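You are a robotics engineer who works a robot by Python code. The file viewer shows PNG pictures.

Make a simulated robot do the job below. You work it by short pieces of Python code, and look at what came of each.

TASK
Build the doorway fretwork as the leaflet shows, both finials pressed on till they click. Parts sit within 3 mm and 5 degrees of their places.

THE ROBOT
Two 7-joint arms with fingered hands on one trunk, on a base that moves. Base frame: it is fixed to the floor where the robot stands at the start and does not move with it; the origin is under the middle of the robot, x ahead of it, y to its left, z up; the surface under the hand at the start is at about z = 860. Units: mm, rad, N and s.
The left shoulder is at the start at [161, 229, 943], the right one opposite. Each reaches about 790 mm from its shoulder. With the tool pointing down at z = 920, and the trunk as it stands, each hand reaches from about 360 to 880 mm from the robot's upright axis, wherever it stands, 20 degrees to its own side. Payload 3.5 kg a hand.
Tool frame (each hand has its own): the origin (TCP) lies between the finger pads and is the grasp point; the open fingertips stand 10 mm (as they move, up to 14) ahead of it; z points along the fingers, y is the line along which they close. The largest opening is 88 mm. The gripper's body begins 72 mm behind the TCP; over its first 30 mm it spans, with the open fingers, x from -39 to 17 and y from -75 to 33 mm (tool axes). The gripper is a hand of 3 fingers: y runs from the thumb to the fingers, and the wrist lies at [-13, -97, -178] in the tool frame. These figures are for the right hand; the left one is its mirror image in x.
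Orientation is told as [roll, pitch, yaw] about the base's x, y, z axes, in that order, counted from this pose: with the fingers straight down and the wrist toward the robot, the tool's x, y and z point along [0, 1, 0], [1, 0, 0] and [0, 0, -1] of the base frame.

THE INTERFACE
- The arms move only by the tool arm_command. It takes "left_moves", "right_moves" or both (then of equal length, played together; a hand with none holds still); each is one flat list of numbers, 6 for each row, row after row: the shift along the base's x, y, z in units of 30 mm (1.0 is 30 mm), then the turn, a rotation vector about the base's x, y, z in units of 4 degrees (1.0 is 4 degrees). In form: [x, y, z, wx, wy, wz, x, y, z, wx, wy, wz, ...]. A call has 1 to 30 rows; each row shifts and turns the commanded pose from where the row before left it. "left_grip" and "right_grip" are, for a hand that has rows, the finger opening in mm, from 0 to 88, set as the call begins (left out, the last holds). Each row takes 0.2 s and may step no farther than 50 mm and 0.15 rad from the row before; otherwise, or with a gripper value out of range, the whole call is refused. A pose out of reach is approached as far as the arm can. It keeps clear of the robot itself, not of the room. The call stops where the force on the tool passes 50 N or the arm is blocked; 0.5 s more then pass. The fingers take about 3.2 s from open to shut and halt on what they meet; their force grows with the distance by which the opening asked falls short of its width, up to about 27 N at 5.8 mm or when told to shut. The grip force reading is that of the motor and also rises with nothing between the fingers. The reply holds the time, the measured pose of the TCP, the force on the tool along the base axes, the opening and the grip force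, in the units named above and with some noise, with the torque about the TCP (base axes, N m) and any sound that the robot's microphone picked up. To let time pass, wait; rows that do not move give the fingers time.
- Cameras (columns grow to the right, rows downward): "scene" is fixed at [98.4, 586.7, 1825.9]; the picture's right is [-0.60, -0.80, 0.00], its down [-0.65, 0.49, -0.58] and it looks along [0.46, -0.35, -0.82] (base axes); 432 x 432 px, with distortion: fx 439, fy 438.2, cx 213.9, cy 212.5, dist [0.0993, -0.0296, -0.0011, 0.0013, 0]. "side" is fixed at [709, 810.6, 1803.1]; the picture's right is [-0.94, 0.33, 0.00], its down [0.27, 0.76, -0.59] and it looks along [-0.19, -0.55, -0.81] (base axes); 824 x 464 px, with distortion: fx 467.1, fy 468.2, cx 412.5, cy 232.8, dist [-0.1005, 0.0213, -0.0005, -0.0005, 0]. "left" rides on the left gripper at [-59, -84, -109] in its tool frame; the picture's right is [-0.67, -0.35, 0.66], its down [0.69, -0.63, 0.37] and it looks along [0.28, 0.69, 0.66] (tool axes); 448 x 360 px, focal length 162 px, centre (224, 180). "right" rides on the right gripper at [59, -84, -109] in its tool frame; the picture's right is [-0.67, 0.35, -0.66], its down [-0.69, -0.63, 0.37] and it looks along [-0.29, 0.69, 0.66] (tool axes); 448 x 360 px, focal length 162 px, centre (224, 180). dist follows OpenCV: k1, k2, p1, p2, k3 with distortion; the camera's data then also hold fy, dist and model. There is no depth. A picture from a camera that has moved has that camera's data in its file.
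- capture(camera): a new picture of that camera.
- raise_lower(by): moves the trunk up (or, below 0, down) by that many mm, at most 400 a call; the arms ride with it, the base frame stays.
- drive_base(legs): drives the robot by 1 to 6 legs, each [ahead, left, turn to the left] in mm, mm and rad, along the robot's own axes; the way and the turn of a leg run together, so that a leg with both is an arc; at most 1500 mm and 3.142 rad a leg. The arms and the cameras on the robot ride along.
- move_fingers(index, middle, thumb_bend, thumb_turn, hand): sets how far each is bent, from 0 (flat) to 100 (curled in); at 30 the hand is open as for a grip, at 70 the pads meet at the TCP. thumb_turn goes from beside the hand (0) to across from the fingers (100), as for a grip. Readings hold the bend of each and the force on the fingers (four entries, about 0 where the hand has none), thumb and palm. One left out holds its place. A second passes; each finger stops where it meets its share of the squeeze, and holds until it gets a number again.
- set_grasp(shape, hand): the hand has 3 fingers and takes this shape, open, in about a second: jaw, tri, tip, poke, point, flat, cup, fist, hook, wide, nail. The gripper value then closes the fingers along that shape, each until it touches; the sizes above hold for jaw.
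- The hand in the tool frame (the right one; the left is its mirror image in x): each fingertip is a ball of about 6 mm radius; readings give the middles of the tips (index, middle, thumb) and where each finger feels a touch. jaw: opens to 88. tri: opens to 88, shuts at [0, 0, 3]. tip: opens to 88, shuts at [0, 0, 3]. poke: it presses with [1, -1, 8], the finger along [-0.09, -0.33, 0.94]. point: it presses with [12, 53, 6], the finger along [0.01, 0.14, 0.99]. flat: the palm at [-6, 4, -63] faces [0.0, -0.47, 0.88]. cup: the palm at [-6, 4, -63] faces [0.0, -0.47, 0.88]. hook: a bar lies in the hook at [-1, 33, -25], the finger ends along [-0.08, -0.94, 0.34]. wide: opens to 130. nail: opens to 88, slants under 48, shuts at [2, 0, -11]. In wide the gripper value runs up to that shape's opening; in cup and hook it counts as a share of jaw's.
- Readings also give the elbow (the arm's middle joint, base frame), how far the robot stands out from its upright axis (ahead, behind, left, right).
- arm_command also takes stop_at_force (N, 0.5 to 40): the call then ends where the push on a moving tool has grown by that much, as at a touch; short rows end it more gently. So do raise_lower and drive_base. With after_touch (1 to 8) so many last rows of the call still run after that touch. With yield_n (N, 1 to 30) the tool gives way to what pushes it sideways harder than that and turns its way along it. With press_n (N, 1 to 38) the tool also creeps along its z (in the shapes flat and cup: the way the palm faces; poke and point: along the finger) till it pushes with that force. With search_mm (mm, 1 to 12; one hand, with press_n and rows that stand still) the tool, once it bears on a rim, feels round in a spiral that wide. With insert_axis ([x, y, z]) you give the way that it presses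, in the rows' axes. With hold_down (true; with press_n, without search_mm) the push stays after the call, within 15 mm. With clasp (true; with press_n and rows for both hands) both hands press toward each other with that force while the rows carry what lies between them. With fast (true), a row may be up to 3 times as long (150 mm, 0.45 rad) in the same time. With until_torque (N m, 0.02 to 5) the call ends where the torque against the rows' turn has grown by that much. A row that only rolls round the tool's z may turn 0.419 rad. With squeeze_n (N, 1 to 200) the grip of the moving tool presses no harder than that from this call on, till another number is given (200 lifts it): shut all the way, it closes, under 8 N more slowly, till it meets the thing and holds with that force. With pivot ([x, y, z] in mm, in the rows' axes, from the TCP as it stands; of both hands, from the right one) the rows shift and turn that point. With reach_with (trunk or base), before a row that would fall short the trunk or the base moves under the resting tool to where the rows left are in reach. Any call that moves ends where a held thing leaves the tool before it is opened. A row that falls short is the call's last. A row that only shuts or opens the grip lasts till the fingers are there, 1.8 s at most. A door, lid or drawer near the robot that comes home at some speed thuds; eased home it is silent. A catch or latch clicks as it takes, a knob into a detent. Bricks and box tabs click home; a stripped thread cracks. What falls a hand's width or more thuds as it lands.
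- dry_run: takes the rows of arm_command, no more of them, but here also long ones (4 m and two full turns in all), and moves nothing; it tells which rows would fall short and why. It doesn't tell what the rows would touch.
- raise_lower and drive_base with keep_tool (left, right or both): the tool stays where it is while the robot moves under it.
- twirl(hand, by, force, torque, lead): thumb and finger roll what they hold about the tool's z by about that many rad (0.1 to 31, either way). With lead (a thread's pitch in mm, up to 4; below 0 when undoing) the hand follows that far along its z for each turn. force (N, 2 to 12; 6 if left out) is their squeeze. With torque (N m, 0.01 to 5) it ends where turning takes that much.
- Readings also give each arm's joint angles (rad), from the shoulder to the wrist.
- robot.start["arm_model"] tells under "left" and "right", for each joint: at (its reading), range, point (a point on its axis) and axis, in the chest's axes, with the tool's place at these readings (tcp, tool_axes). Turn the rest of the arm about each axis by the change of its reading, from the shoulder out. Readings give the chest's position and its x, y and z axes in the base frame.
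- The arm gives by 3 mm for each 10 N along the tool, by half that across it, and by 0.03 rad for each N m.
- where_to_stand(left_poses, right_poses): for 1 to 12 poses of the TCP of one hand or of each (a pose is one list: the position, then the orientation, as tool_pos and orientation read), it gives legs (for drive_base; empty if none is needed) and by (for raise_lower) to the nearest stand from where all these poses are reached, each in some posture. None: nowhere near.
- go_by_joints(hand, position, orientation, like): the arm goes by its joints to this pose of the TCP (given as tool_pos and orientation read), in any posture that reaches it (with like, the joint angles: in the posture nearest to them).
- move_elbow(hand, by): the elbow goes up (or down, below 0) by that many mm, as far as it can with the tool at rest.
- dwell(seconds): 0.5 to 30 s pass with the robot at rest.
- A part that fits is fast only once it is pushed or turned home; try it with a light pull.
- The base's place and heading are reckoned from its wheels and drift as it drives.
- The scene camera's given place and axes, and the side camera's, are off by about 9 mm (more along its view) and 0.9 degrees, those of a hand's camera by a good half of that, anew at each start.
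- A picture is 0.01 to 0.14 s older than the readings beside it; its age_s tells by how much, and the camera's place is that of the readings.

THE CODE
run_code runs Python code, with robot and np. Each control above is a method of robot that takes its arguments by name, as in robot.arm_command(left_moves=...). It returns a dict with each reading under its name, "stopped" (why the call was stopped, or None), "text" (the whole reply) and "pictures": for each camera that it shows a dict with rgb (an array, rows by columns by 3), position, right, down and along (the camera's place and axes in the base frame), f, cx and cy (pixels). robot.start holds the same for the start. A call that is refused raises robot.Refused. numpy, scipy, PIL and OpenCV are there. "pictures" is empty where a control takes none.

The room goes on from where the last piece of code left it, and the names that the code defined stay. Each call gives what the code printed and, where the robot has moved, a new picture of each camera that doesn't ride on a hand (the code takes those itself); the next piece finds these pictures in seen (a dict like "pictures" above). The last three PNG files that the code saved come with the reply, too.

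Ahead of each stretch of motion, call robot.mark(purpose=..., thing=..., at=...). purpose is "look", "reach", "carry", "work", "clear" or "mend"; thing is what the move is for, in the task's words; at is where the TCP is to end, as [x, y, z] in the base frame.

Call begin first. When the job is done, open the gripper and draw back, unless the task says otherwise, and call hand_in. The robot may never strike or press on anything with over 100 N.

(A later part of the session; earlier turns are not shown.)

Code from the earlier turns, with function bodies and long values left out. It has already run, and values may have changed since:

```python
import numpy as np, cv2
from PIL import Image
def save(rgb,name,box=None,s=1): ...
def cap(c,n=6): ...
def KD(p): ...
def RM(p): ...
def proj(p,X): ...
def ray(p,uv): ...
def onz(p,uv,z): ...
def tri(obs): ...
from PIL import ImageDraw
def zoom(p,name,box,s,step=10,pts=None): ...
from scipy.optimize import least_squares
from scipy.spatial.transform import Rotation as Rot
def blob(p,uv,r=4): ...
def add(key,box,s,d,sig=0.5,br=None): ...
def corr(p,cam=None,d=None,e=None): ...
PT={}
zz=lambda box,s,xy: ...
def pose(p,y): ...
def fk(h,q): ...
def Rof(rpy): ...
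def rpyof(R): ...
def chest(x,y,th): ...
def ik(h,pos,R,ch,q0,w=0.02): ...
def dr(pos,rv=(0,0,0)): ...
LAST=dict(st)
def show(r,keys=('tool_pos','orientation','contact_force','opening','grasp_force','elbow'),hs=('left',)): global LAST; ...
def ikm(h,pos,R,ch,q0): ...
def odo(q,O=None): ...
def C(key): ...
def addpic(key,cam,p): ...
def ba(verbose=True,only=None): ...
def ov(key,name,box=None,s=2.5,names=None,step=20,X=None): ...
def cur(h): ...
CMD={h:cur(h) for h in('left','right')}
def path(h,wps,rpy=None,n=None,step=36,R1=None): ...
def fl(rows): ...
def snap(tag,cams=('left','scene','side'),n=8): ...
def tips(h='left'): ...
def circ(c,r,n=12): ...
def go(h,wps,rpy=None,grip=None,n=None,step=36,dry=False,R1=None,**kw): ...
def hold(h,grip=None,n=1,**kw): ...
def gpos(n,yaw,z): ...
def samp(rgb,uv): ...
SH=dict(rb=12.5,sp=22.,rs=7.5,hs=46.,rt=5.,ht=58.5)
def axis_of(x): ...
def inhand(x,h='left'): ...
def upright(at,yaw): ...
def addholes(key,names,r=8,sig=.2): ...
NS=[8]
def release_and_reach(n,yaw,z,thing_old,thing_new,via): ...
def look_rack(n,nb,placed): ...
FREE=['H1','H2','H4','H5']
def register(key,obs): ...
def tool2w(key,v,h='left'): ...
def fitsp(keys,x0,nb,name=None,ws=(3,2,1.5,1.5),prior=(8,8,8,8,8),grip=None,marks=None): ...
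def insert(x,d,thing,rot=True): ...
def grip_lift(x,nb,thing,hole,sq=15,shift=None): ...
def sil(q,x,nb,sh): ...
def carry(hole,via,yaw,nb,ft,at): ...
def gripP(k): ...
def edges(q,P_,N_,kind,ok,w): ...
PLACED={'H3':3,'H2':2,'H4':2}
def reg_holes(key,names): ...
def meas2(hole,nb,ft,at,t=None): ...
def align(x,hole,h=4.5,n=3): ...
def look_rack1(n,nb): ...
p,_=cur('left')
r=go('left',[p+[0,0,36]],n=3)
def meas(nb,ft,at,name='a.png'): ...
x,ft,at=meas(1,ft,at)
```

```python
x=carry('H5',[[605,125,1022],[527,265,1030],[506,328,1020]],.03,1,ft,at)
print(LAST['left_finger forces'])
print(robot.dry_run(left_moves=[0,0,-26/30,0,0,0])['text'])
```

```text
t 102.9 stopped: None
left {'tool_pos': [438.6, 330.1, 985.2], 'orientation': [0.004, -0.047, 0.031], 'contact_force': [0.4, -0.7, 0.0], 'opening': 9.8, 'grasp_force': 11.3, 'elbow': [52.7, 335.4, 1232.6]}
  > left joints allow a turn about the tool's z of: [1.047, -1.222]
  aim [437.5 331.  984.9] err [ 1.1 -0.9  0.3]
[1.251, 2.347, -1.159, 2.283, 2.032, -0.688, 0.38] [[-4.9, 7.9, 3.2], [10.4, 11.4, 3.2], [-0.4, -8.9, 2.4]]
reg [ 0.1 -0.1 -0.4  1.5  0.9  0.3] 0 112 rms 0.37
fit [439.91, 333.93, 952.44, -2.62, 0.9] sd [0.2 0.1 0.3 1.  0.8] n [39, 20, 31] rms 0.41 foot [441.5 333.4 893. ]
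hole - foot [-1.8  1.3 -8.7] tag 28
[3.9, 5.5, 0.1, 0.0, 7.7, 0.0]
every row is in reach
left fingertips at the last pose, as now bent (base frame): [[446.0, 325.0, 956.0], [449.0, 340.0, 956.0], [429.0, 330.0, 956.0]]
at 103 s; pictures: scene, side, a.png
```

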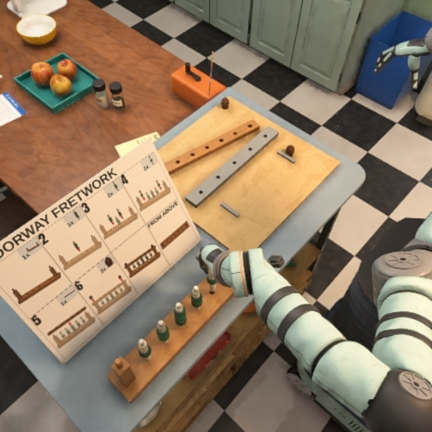

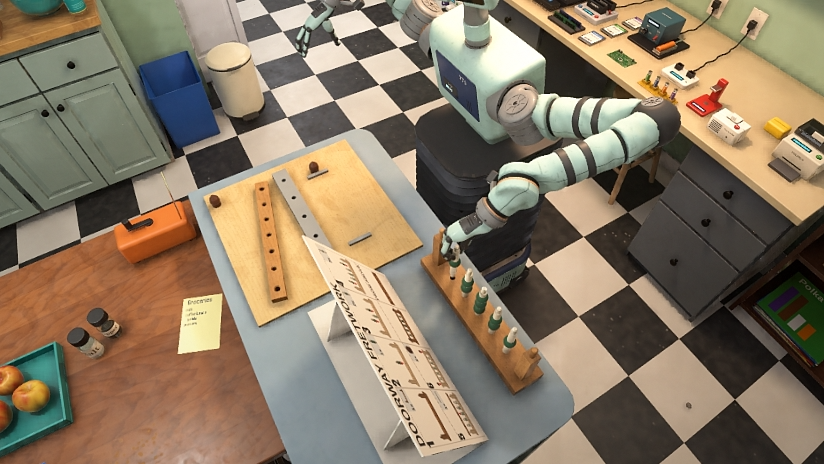

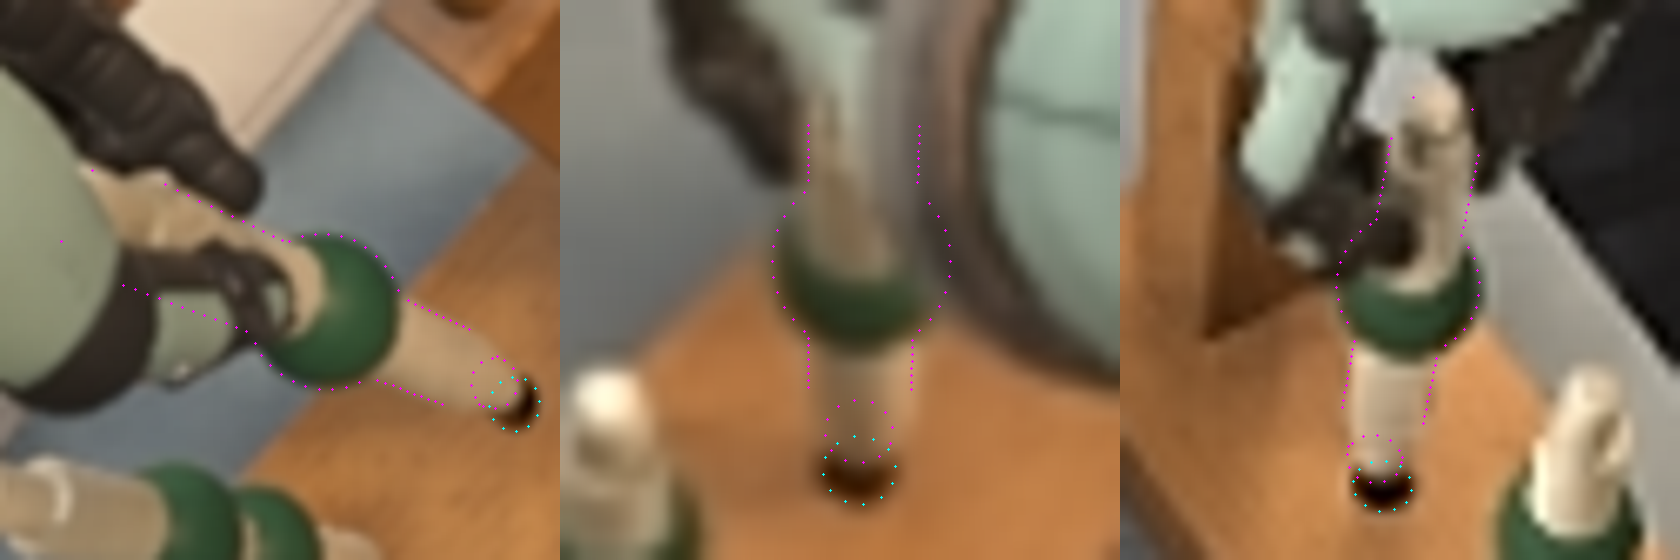

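```python
insert(x,(-1.4,1.1),'one-bead spindle',rot=False)
x=meas2('H5',1,ft,at)
```

```text
t 105.5 stopped: stopped in row 10 (left hand): the force on the tool changed by as much as was asked; the commanded pose now lies on the row's line, as far along as the tool got
left {'tool_pos': [435.0, 330.1, 963.7], 'orientation': [0.004, -0.047, 0.031], 'contact_force': [-0.5, -0.3, 1.4], 'opening': 9.8, 'grasp_force': 11.0, 'elbow': [58.3, 338.1, 1231.2]}
  > left joints allow a turn about the tool's z of: [1.047, 0.0]
  > stopped in row 10 (left hand): the force on the tool changed by as much as was asked; the commanded pose now lies on the row's line, as far along as the tool got
sank 21.5 expected 23.161935198171136 xy err [-2.2 -1.1]
reg [-0.3  0.1 -1.2  1.6  0.6  0. ] 0 116 rms 0.35
fit [438.75, 334.91, 930.28, -4.07, 1.37] sd [0.2 0.2 0.4 1.1 1. ] n [40, 13, 32] rms 0.38 foot [441.2 334.1 870.8]
hole - foot [-1.5  0.6 13.4] tag 29
at 105 s; pictures: scene, side, a.png
```

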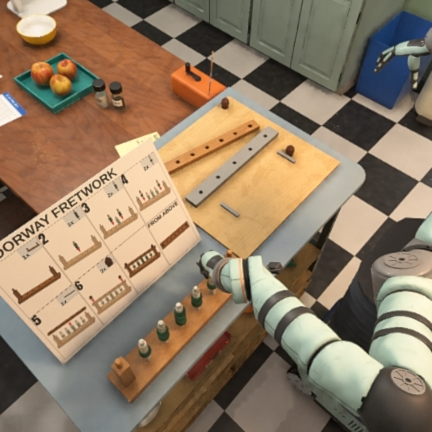

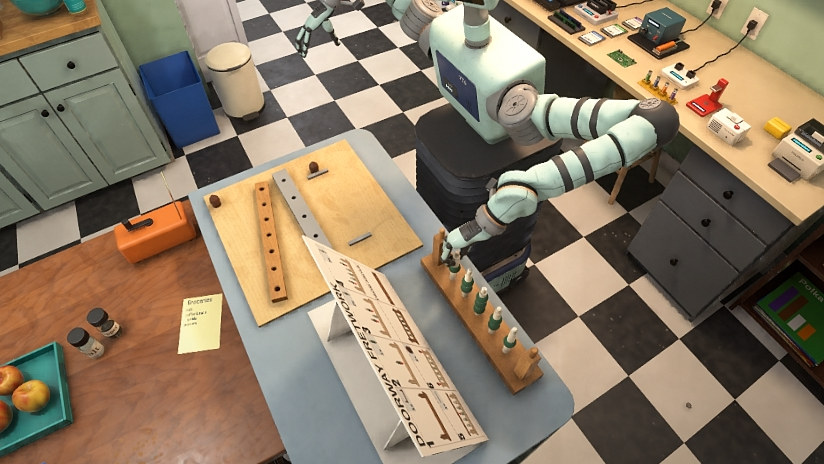

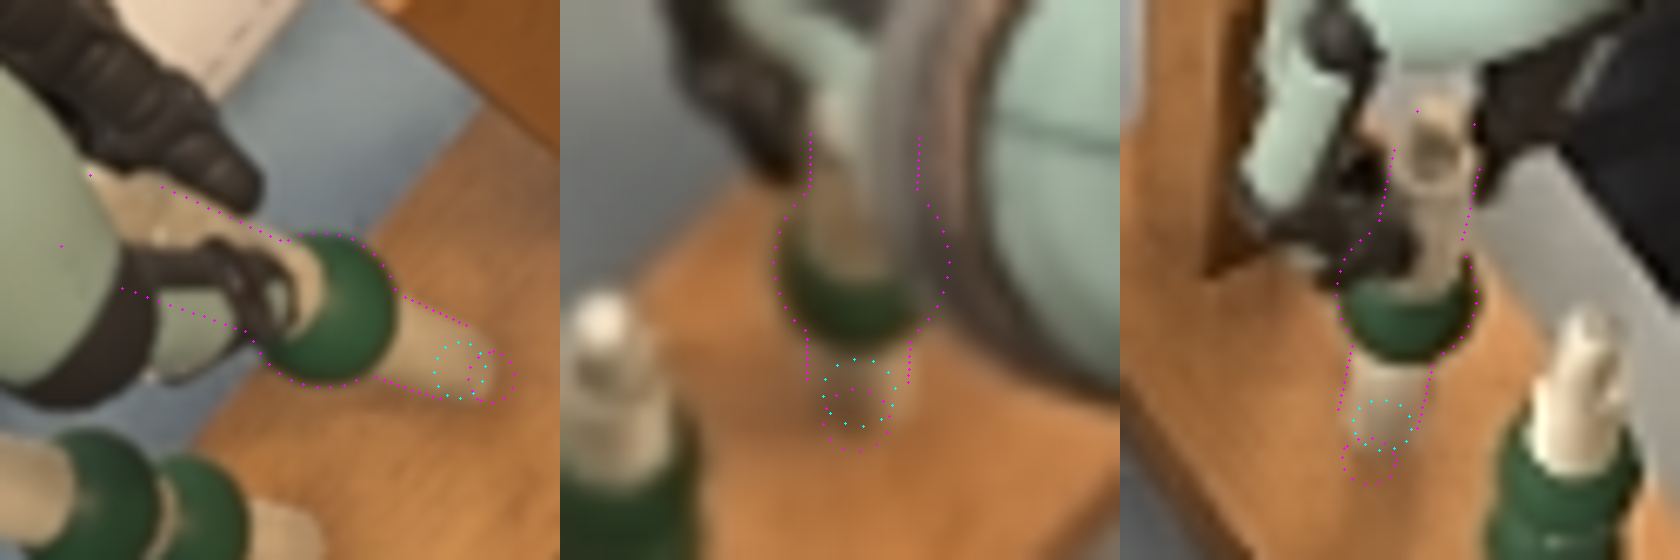

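```python
FREE.remove('H5'); PLACED['H5']=1
T=np.array([PT['T%d'%i] for i in range(7)]); dT=(T[0]-T[6]); dT/=np.linalg.norm(dT); print(T,(T-T[3])@dT,np.arctan2(-dT[0],dT[1]))
yawT=np.arctan2(-dT[0],dT[1])
p,_=cur('left')
robot.mark(purpose='clear',thing='one-bead spindle',at=fl([p[0],p[1],1020]))
hold('left',grip=34)
CMD['left']=cur('left'); p=CMD['left'][0]
g=T[3]-Rof([0,0,yawT])@np.array([1,0,0]); g[2]=877
r1,e=path('left',[[p[0],p[1],1016]],n=2); CMD['left']=e
r2,e=path('left',[[p[0]+12,p[1]-4,1036],[550,250,1045],[720,115,1010],[g[0]-3,g[1],955]],[0,0,yawT],step=42)
rows=np.r_[r1,r2]; print(robot.dry_run(left_moves=fl(rows))['text'])
robot.mark(purpose='reach',thing='top rail',at=fl(g))
r=show(robot.arm_command(left_moves=fl(rows),left_grip=54)); print(r['left_joint angles'],r['chest position'])
snap('30'); NS[0]=31
for hname,b in PLACED.items(): fitsp(['scene30','side30'],np.r_[PT[hname][:2],930,0,0],b,prior=(8,8,8,2,2),ws=(2,1.5)); print('  ',hname,PT[hname])
ov('left30','a.png',names=['T%d'%i for i in range(7)]+['F2'])
```

```text
[[818.2 227.  883. ]
 [815.4 172.5 883. ]
 [812.7 122.5 883.1]
 [810.1  72.7 883. ]
 [807.8  23.2 883.1]
 [805.1 -26.6 883. ]
 [802.6 -81.9 883. ]] [ 154.5   99.9   49.8    0.   -49.5  -99.5 -154.8] -0.050530120173158166
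t 107.2 stopped: None
left {'tool_pos': [435.0, 330.2, 963.3], 'orientation': [0.004, -0.047, 0.031], 'contact_force': [0.5, -0.3, -0.3], 'opening': 31.6, 'grasp_force': 0.0, 'fingertips': [[-4.8, 23.4, 4.3], [8.4, 22.8, 3.2], [-0.1, -22.6, 2.6]], 'finger forces': [0.0, 0.0, 0.0, 0.1, 0.1, 0.0]}
  > left joints allow a turn about the tool's z of: [1.047, 0.0]
every row is in reach
left fingertips at the last pose, as now bent (base frame): [[831.0, 67.0, 951.0], [832.0, 81.0, 952.0], [786.0, 74.0, 952.0]]
t 111.5 stopped: None
left {'tool_pos': [809.6, 71.4, 954.7], 'orientation': [0.003, 0.002, -0.047], 'contact_force': [0.0, 0.4, -0.4], 'opening': 55.1, 'grasp_force': 0.1, 'elbow': [456.7, 208.6, 1080.3]}
  > left joints allow a turn about the tool's z of: [0.873, -1.047]
[1.632, 0.62, -0.942, 1.04, 1.464, -1.447, 0.929] [157.1, -143.3, 1082.6]
fit [421.5, 433.3, 930.1, -0.2, -0.64] sd [0.1 0.1 0.6 0.6 0.6] n [30, 38] rms 0.12 foot [421.6 433.7 870.6]
   H3 [421.6 433.3 884.2]
fit [412.45, 482.44, 930.23, -0.87, -0.44] sd [0.1 0.1 0.7 0.7 0.6] n [21, 43] rms 0.26 foot [413.  482.7 870.7]
   H2 [412.6 482.4 884.3]
fit [430.39, 384.07, 930.12, -0.22, -0.69] sd [0.1 0.2 0.6 0.6 0.7] n [23, 42] rms 0.37 foot [430.5 384.5 870.6]
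   H4 [430.7 384.  884.3]
fit [403.22, 531.7, 930.61, -0.57, 0.08] sd [0.2 0.1 0.8 0.7 0.4] n [25, 43] rms 0.25 foot [403.6 531.7 871.1]
   H1 [403.6 531.8 884.3]
fit [439.22, 334.61, 930.24, -1.04, -0.38] sd [0.2 0.3 0.9 0.8 0.9] n [23, 22] rms 0.43 foot [439.8 334.8 870.7]
   H5 [439.7 334.7 884.2]
at 112 s; pictures: scene, side, a.png
```

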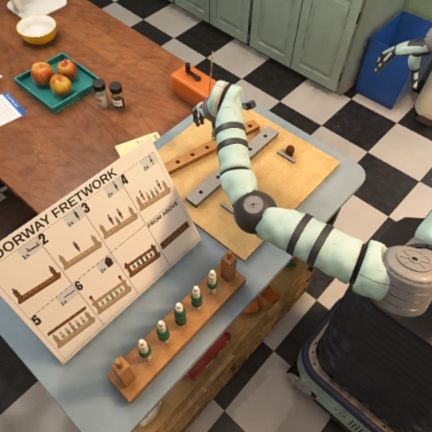

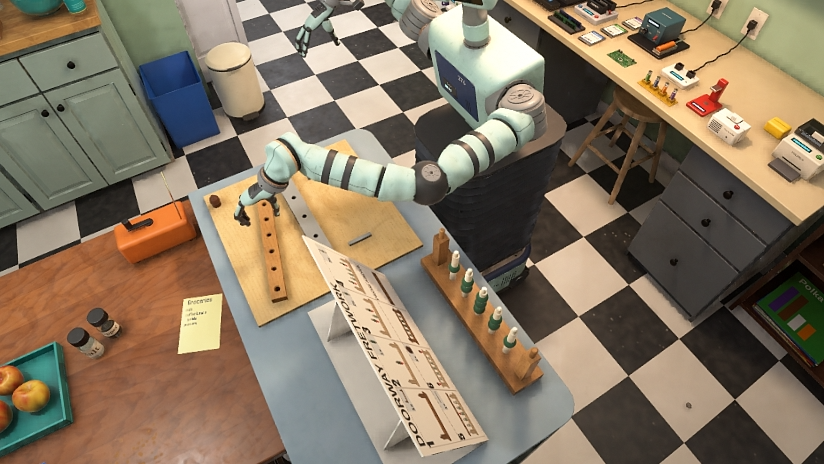

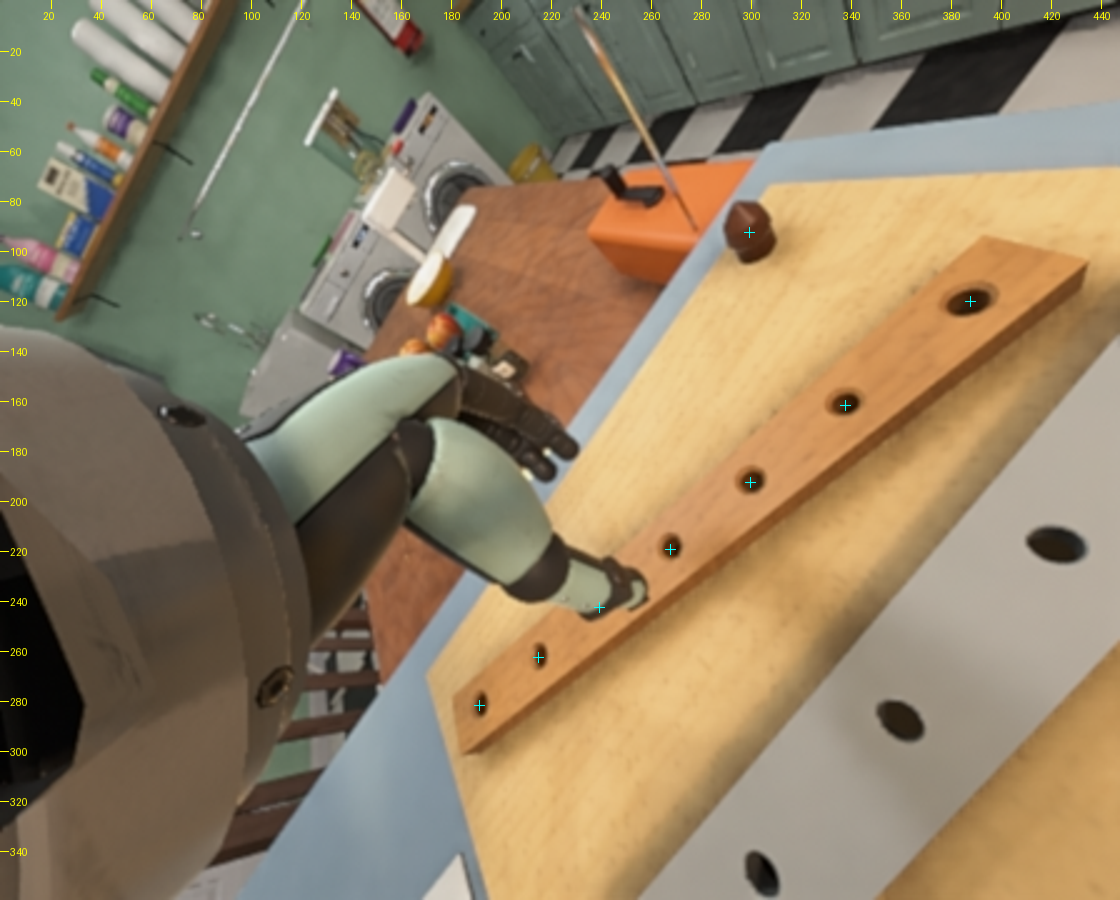

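```python
eT=np.cross(dT,[0,0,1.])
X=np.concatenate([circ(T[6],8),circ(T[6]-[0,0,2],6.3),circ(T[5],7),circ(T[5]-[0,0,2],5.4),[T[3]+a*dT+b*eT-[0,0,c] for a in(-180,) for b in(-17,17) for c in (0,16)]])
ov('left30','a.png',(315,85,445,180),9,X=X,step=10)
ov('left30','b.png',(275,68,325,115),16,X=[np.r_[PT['F2'][:2],z] for z in (867,877,887,897,907)],step=10)
ov('right3','c.png',(90,100,140,145),16,X=[np.r_[PT['F1'][:2],z] for z in (867,877,887,897,907)],step=10)
print(PT['F1'],PT['F2'],PT['cNL'])
```

```text
[ 656.1 -109.5  883.7] [925.1 -83.7 881.7] [464.4 216.  866.9]
at 112 s; pictures: a.png, b.png, c.png
```

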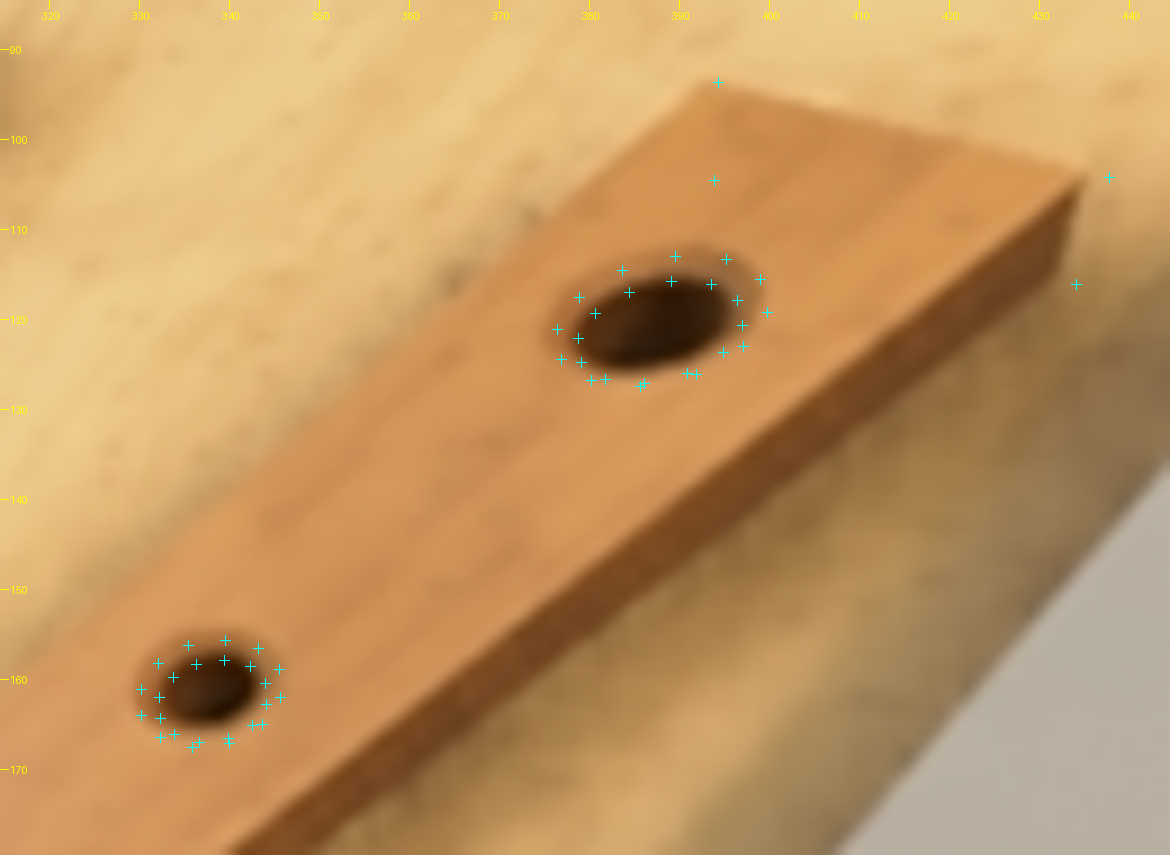

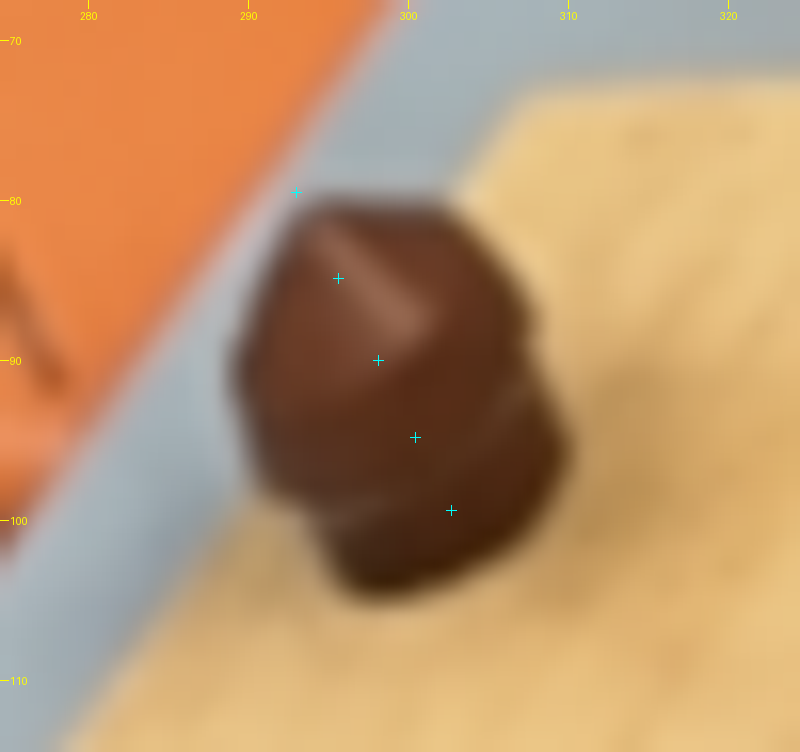

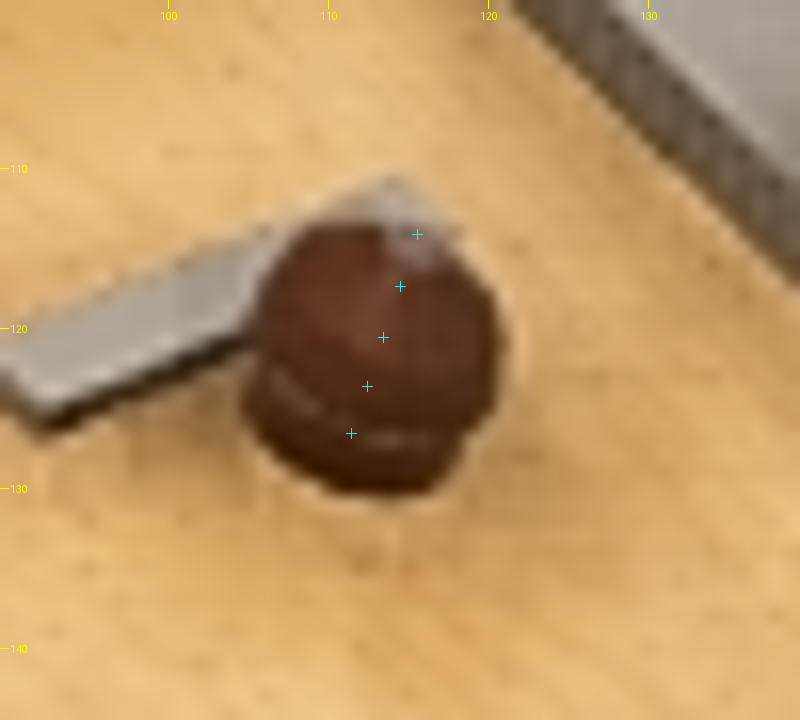

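```python
r=show(robot.move_elbow(hand='left',by=70))
g=T[3]-Rof([0,0,yawT])@np.array([1,0,0])+[.5,0,0]; g[2]=879
r=go('left',[g],[0,0,yawT],n=5)
snap('31',('left',))
X=np.r_[T,tips()]
ov('left31','a.png',(130,60,400,330),4,X=X,step=10)
```

```text
t 112.7 stopped: None
left {'tool_pos': [809.5, 71.3, 955.0], 'orientation': [0.003, 0.0, -0.047], 'contact_force': [-0.3, 0.1, -0.8], 'opening': 55.1, 'grasp_force': 0.1, 'elbow': [450.7, 209.7, 1149.8]}
t 114.1 stopped: None
left {'tool_pos': [810.2, 73.1, 879.1], 'orientation': [0.0, -0.005, -0.056], 'contact_force': [1.1, 1.1, 2.3], 'opening': 55.1, 'grasp_force': 0.1, 'elbow': [449.4, 213.3, 1110.8]}
  > left joints allow a turn about the tool's z of: [0.698, -1.047]
  aim [810.6  71.7 879. ] err [-0.4  1.4  0.1]
at 114 s; pictures: scene, side, a.png
```

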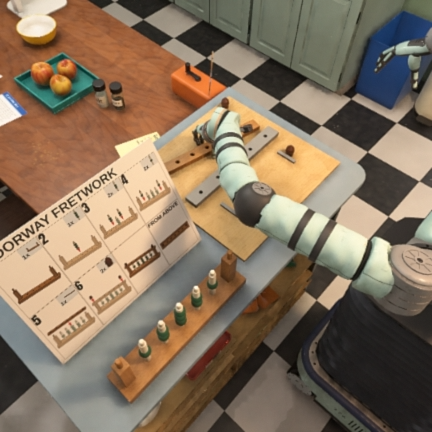

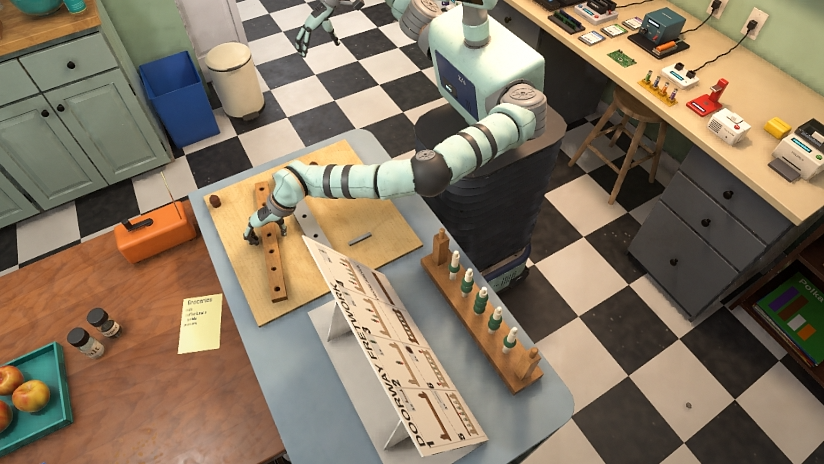

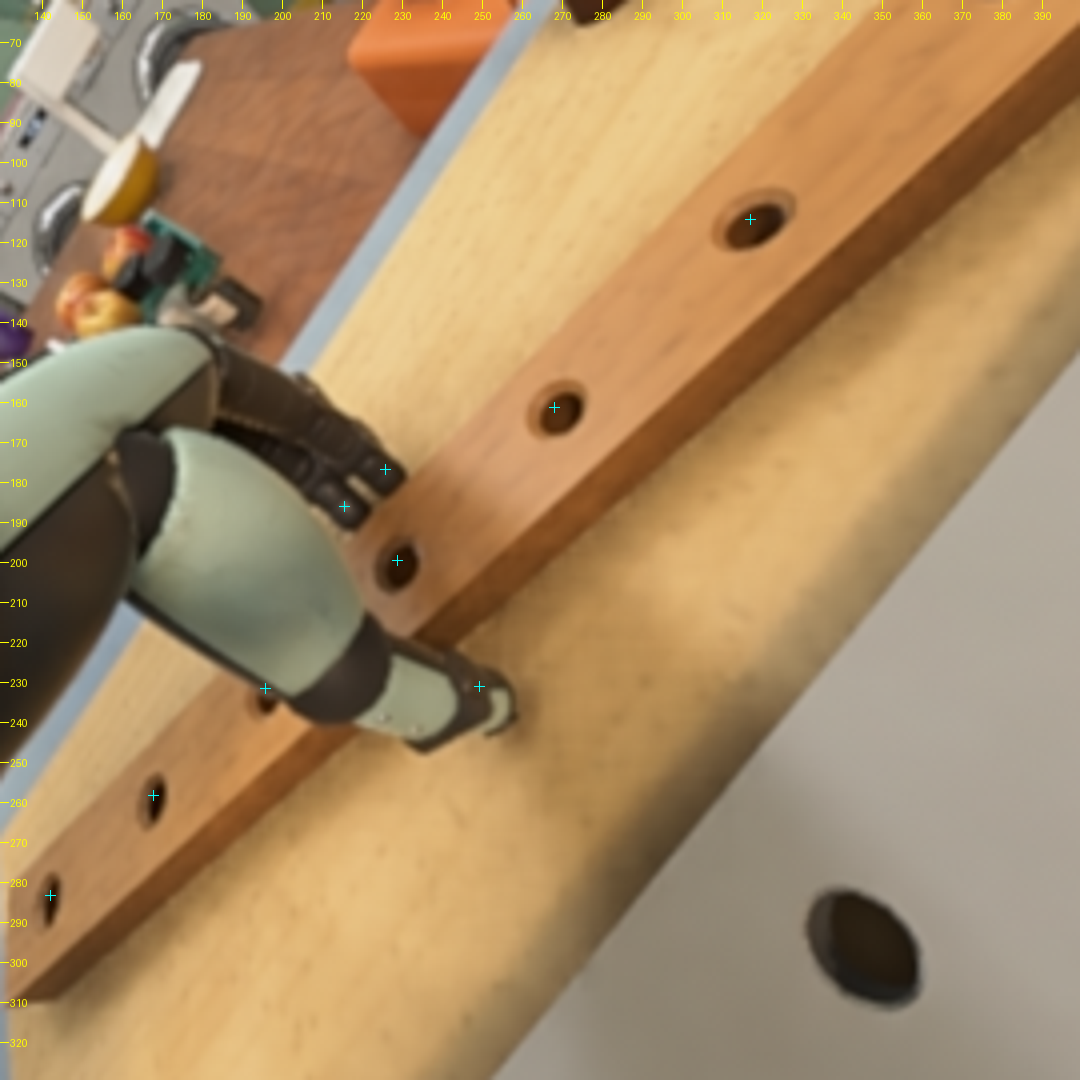

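```python
print(LAST['left_finger forces'],LAST['left_fingertips'],r.get('left_touch'))
r=hold('left',grip=22,n=1,squeeze_n=24); print(r.get('left_touch'),r['left_mean force'])
snap('32',('left',))
ov('left32','a.png',(130,60,400,330),4,X=np.r_[T,tips()],step=10)
```

```text
[0.0, 0.5, 0.0, 0.1, 1.3, 0.0] [[-5.9, 33.7, 4.2], [9.6, 32.8, 2.4], [-0.5, -33.5, 3.1]] [None, [7.6, 32.6, 9.9], [-3.1, -37.9, 10.5]]
t 115.4 stopped: None
left {'tool_pos': [809.7, 73.0, 879.1], 'orientation': [-0.001, -0.003, -0.056], 'contact_force': [-0.8, -0.5, 2.8], 'opening': 26.2, 'grasp_force': 23.9, 'fingertips': [[-5.5, 18.4, 3.6], [9.2, 18.7, 3.1], [-0.1, -21.7, 2.3]], 'finger forces': [16.3, 7.2, 0.1, 0.0, 23.0, 0.0]}
  > left joints allow a turn about the tool's z of: [0.698, -1.047]
[[-4.6, 16.1, 4.0], [9.4, 15.2, 3.3], [0.0, -19.0, 2.5]] [-1.15, 0.12, 2.72]
at 115 s; pictures: scene, side, a.png
```

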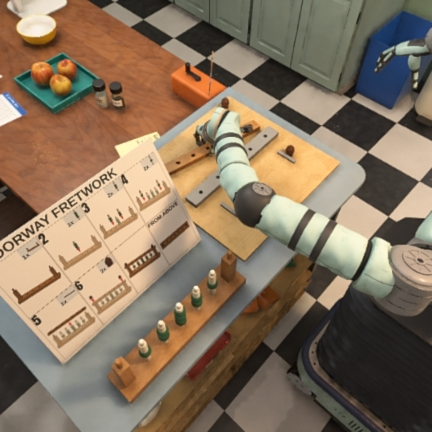

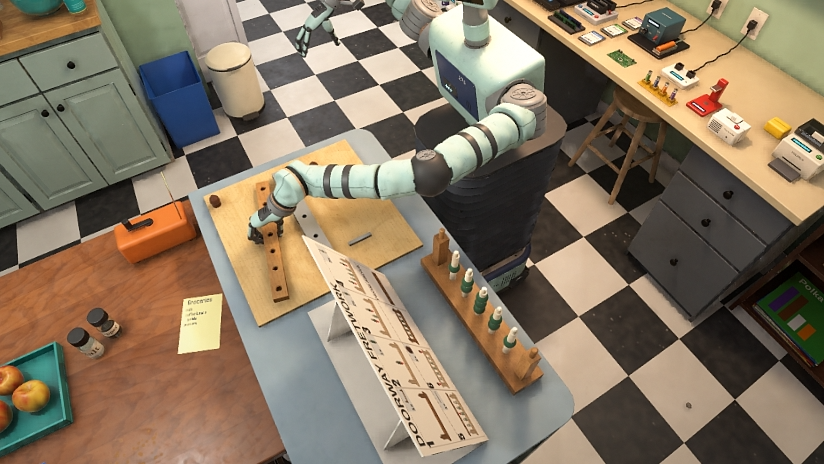

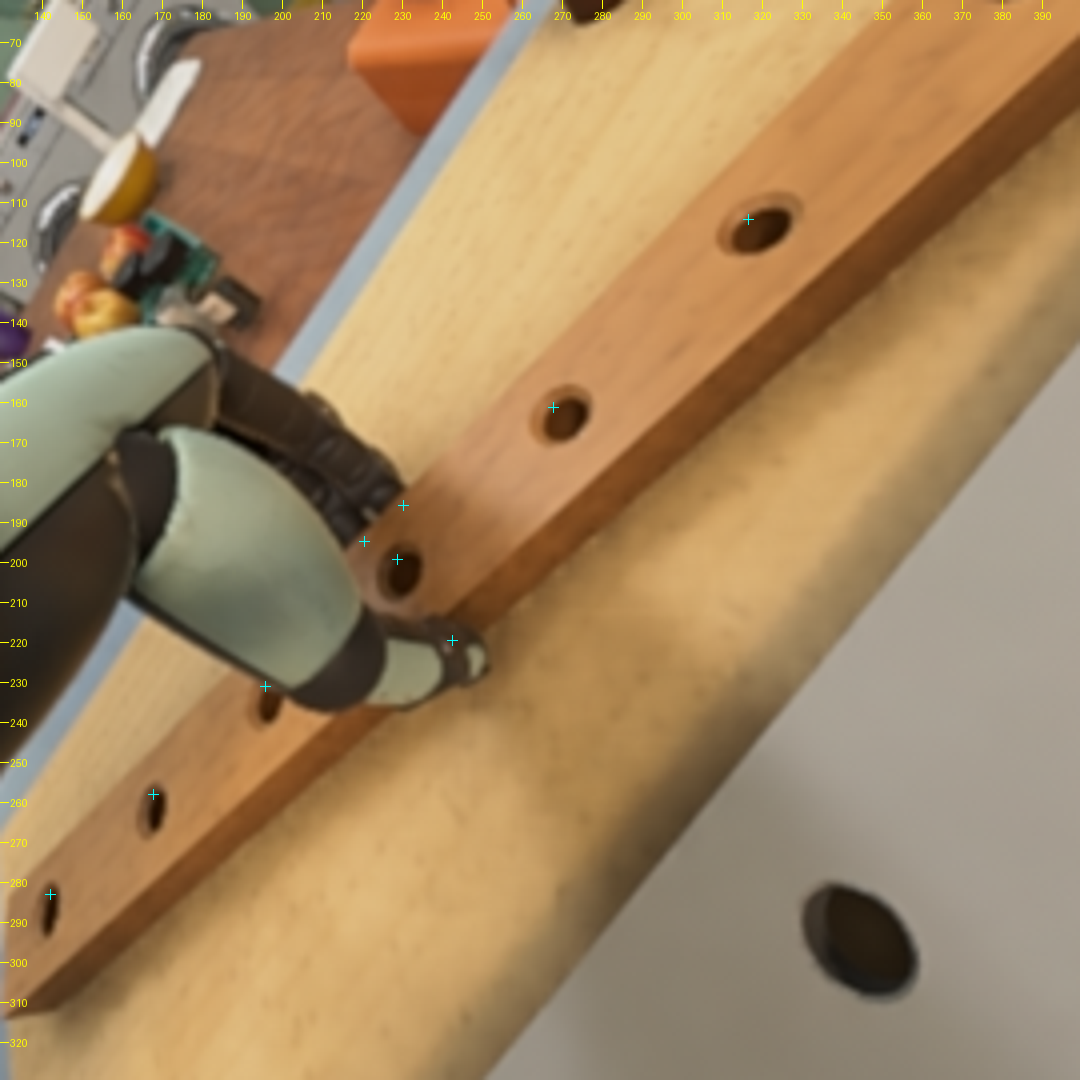

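```python
robot.mark(purpose='carry',thing='top rail',at=[423,433,987])
p0_,R0_=cur('left')
r=go('left',[p0_+[0,0,25],p0_+[-12,-4,60]],n=4); print(r['left_fingertips'],r['left_finger forces'],r['left_wrist_torque'])
snap('33')
dp=cur('left')[0]-p0_
ov('left33','a.png',(110,20,448,330),3.3,X=T+dp,step=20)
ov('side33','b.png',(230,150,330,310),6,X=T+dp,step=10)
ov('scene33','c.png',(140,90,280,190),7,X=T+dp,step=10)
```

```text
t 116.6 stopped: None
left {'tool_pos': [799.8, 69.6, 936.6], 'orientation': [0.0, -0.005, -0.056], 'contact_force': [0.0, -0.2, -1.1], 'opening': 26.8, 'grasp_force': 22.1, 'elbow': [448.2, 220.4, 1147.4]}
  > left joints allow a turn about the tool's z of: [0.873, -1.222]
  aim [797.7  69.  939.1] err [ 2.1  0.6 -2.5]
[[-5.5, 18.4, 3.6], [9.3, 17.7, 3.0], [0.9, -23.4, 2.3]] [14.1, 7.5, 0.0, 0.0, 21.3, 0.0] [0.0, 0.03, 0.02]
at 117 s; pictures: scene, side, a.png, b.png, c.png
```

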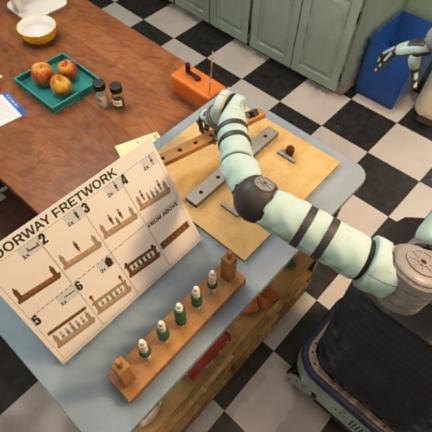

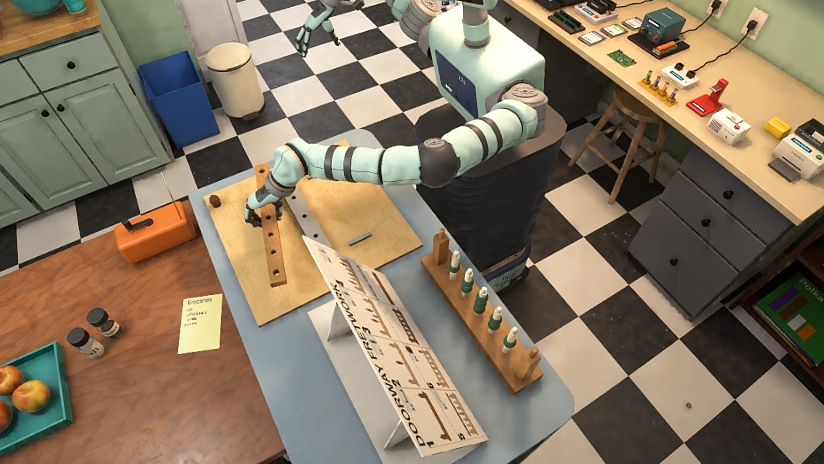

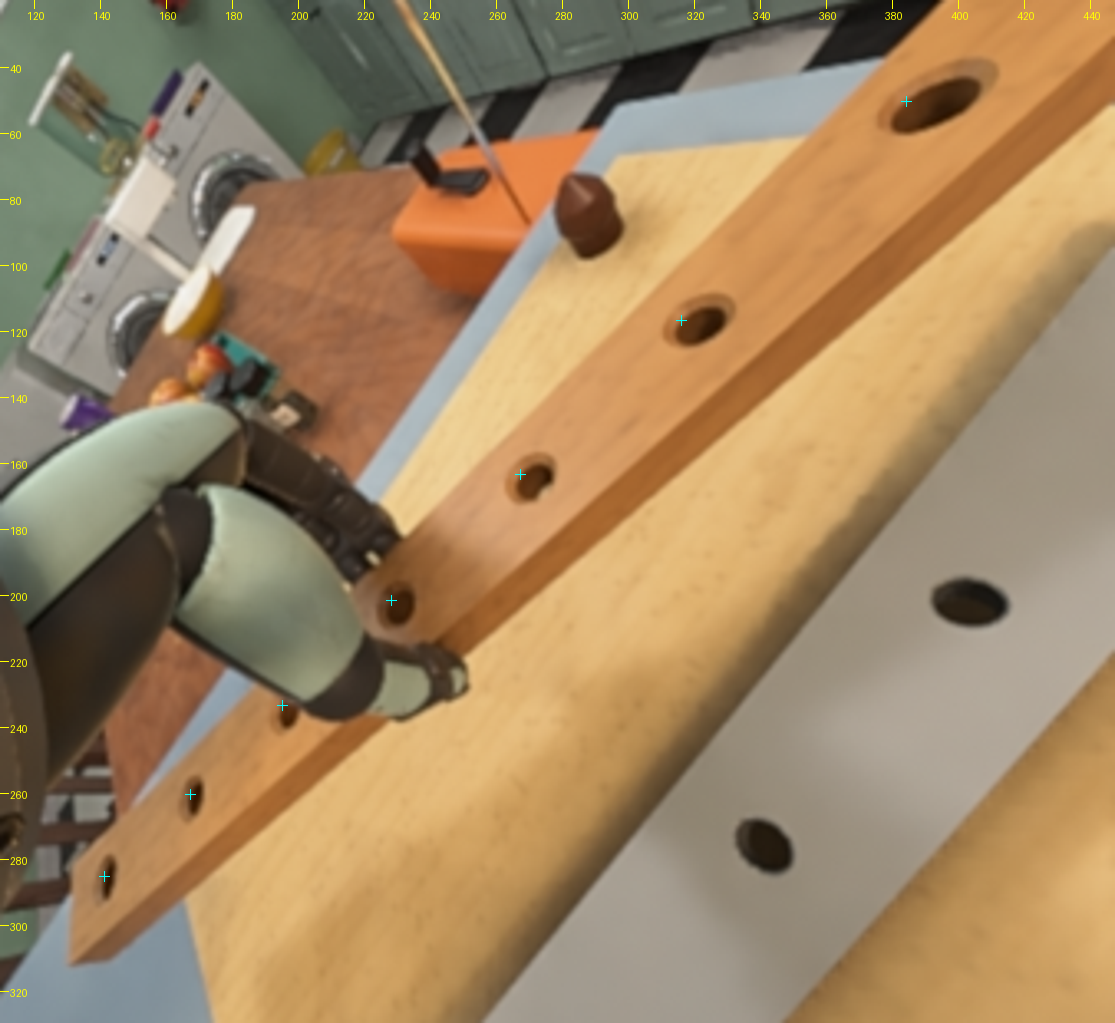

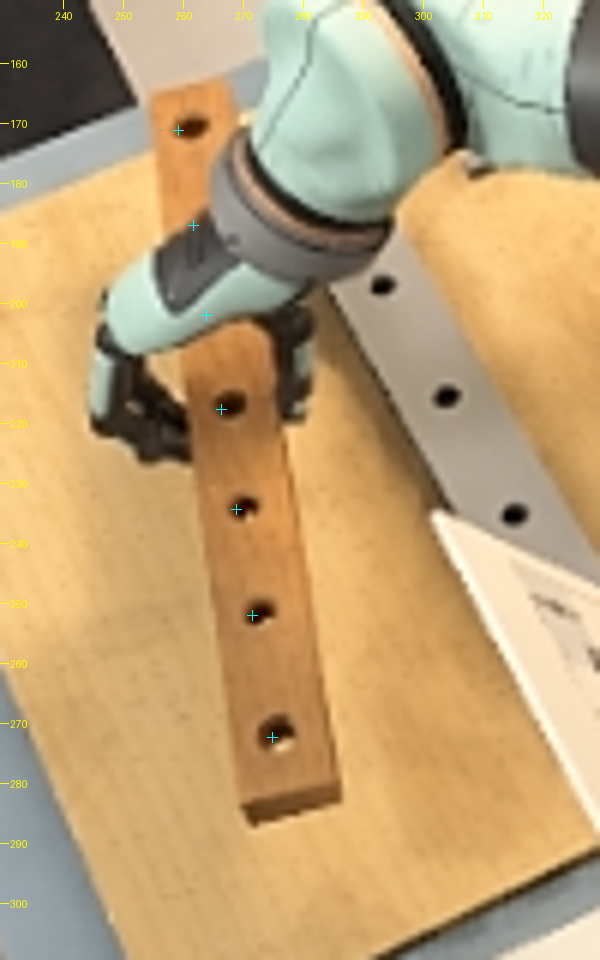

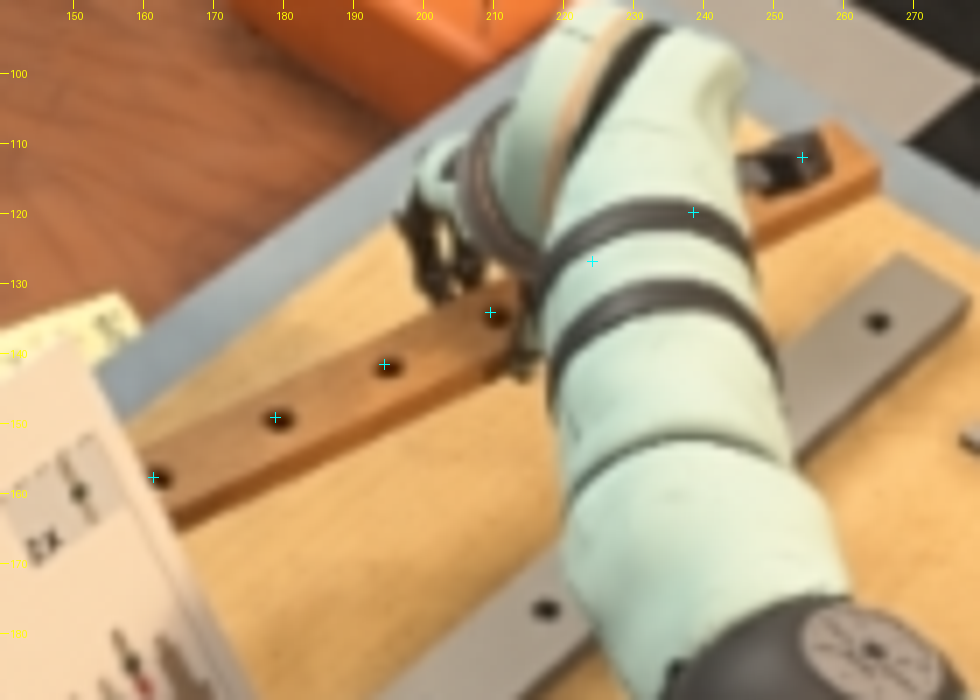

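```python
HS=np.array([155,100,50,0,-50,-100,-155.])
RD=dict(L=180.,W=16.5,H=15.)
def railR(y): return Rot.from_euler('xyz',y[3:6]/155).as_matrix()   # local x across, y along, z up; angles as mm at the pins
def railpts(d):
    L,W,H=d['L'],d['W'],d['H']; out=[]
    for sx in(-1,1):
        for z,nz in((0,1),(-H,-1)):
            for s in np.linspace(-L+4,L-4,60): out.append(([sx*W,s,z],[0,1,0],[sx,0,0],[0,0,nz]))
    for sy in(-1,1):
        for z,nz in((0,1),(-H,-1)):
            for s in np.linspace(-W+4,W-4,8): out.append(([s,sy*L,z],[1,0,0],[0,sy,0],[0,0,nz]))
    return [np.array(a,float) for a in zip(*out)]
def wood(c): return c[0]>75 and .45<c[1]/c[0]<.78 and c[2]/c[0]<.58
def fitrail(keys,y0,holes,free=(),ws=(3,2,1.5),name=None,marks=None):
    qs=[C(k) for k in keys]; y=np.r_[y0,[RD[k] for k in free]].astype(float); y00=y[:6].copy()
    def dd(y): d=dict(RD); d.update(zip(free,y[6:])); return d
    def hp(y): return y[:3]+np.c_[0*HS,HS,0*HS-1]@railR(y).T
    for w in ws:
        Pl,Tl,N1,N2=railpts(dd(y)); R=railR(y); Pw=y[:3]+Pl@R.T; E=[]; B=[]
        for q,hs in zip(qs,holes):
            v=q['position']-Pw; v/=np.linalg.norm(v,axis=1)[:,None]; f1=((N1@R.T)*v).sum(1)>0; f2=((N2@R.T)*v).sum(1)>0
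            uv=proj(q,Pw); tg=proj(q,Pw+Tl@R.T)-uv; n=np.c_[tg[:,1],-tg[:,0]]; n/=np.linalg.norm(n,axis=1)[:,None]
            n*=np.sign(((proj(q,Pw+(N1+N2)@R.T)-uv)*n).sum(1))[:,None]
            s=np.arange(-w-2,w+2.01,.25); pr=samp(q['rgb'],uv[:,None]+n[:,None]*s[None,:,None]); e=[]
            for i in np.where((f1^f2)|(f1&f2&(q['cam']=='left')))[0]:
                if not(4<uv[i,0]<q['rgb'].shape[1]-5 and 4<uv[i,1]<q['rgb'].shape[0]-5): continue
                g=np.linalg.norm(pr[i,4:]-pr[i,:-4],axis=1); sg=s[2:-2]; j=np.where(np.abs(sg)<=w,g,0).argmax()
                if g[j]<9 or abs(sg[j])>=w or not wood(pr[i,max(j+2-7,0)]): continue
                m=(np.abs(sg-sg[j])<=1); ww=np.clip(g[m]-.6*g[j],0,None); e.append((i,uv[i]+n[i]*(ww*sg[m]).sum()/ww.sum(),n[i]))
            E.append(e)
            B.append([(i,blob(q,proj(q,hp(y)[i])[0],([7,7,7,9,10,14,20][i] if q['cam']=='left' else 5))) for i in hs])
        def f(y):
            Pw=y[:3]+railpts(dd(y))[0]@railR(y).T; r=[(y[:6]-y00)/30]
            for q,e,b in zip(qs,E,B):
                if e: r.append(((proj(q,Pw[[a[0] for a in e]])-[a[1] for a in e])*[a[2] for a in e]).sum(1))
                if b: r.append(1.5*(proj(q,hp(y)[[a[0] for a in b]])-[a[1] for a in b]).ravel())
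            return np.concatenate(r)
        s_=least_squares(f,y,loss='soft_l1',f_scale=.3); y=s_.x
    sd=np.sqrt(np.diag(np.linalg.inv(s_.jac.T@s_.jac)))*.4
    print('rail',np.round(y,2).tolist(),'sd',sd,[len(e) for e in E],'rms %.2f'%np.sqrt(np.mean(s_.fun**2)))
    for q,b in zip(qs,B): print('  ',q['cam'],[(i,np.round(u-proj(q,hp(y)[i])[0],1).tolist()) for i,u in b])
    if name:
        for q,e,nm in zip(qs,E,name):
            Pw=y[:3]+railpts(dd(y))[0]@railR(y).T
            X=np.concatenate([Pw[[a[0] for a in e]]]+[y[:3]+circ([0,s,0],8.3 if abs(s)>150 else 7.4)@railR(y).T for s in HS])
            uv=proj(q,X); lo=np.maximum(uv.min(0)-20,0).astype(int); hi=np.minimum(uv.max(0)+20,q['rgb'].shape[1::-1]).astype(int); sc_=1100/(hi-lo).max()
            im=Image.fromarray(q['rgb'].clip(0,255).astype(np.uint8)).crop((*lo,*hi)).resize(tuple(np.round((hi-lo)*sc_).astype(int)),Image.BICUBIC); d=ImageDraw.Draw(im)
            for u,v in (uv-lo+.5)*sc_: d.ellipse([u-1,v-1,u+1,v+1],fill=(255,0,255))
            if marks is not None:
                for u,v in (proj(q,marks)-lo+.5)*sc_: d.ellipse([u-1,v-1,u+1,v+1],fill=(0,255,255))
            im.save(nm)
    return y
yr=fitrail(['left30','left3','side0','scene0','right2'],np.r_[T[3],0,0,yawT*155],[[0,1,3,4,5],[1,2,3,4],range(7),[1,2,3,4],[]],free=('L','W','H'),ws=(2,1.5))
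y=fitrail(['left33','side33','scene33'],np.r_[T[3]+dp-[3,0,0],0,0,yawT*155-1.5],[[0,1,3,5,6],[3,6],[1,2]],name=['a.png'],ws=(4,3,2,1.5))
```

```text
rail [810.78, 72.01, 882.86, 0.06, -5.68, -7.33, 179.64, 16.62, 16.26] sd [0.1 0.2 0.2 0.2 1.  0.1 0.2 0.1 0.2] [164, 160, 131, 101, 73] rms 0.65
   left [(0, [0.1, -0.3]), (1, [0.3, -0.2]), (3, [0.3, -0.2]), (4, [0.1, 0.2]), (5, [-0.1, 0.3])]
   left [(1, [1.0, 2.0]), (2, [-0.4, -0.1]), (3, [3.6, 5.6]), (4, [4.6, 5.2])]
   side [(0, [-0.1, -0.1]), (1, [-0.3, -0.0]), (2, [0.3, -0.3]), (3, [0.2, -0.1]), (4, [0.1, -0.2]), (5, [0.3, -0.1]), (6, [0.3, 0.3])]
   scene [(1, [0.2, 0.1]), (2, [-0.2, -0.0]), (3, [0.4, 1.1]), (4, [-0.0, 0.1])]
   right []
rail [796.67, 68.95, 941.16, -0.11, -0.29, -9.32] sd [0.1 0.2 0.2 0.2 0.7 0.1] [164, 105, 74] rms 0.40
   left [(0, [0.7, -1.5]), (1, [0.5, -1.4]), (3, [0.2, -1.0]), (5, [0.7, 0.1]), (6, [0.1, 0.7])]
   side [(3, [0.0, -0.3]), (6, [0.1, 0.1])]
   scene [(1, [-0.3, -0.3]), (2, [-0.1, -0.3])]
at 117 s; pictures: a.png
```

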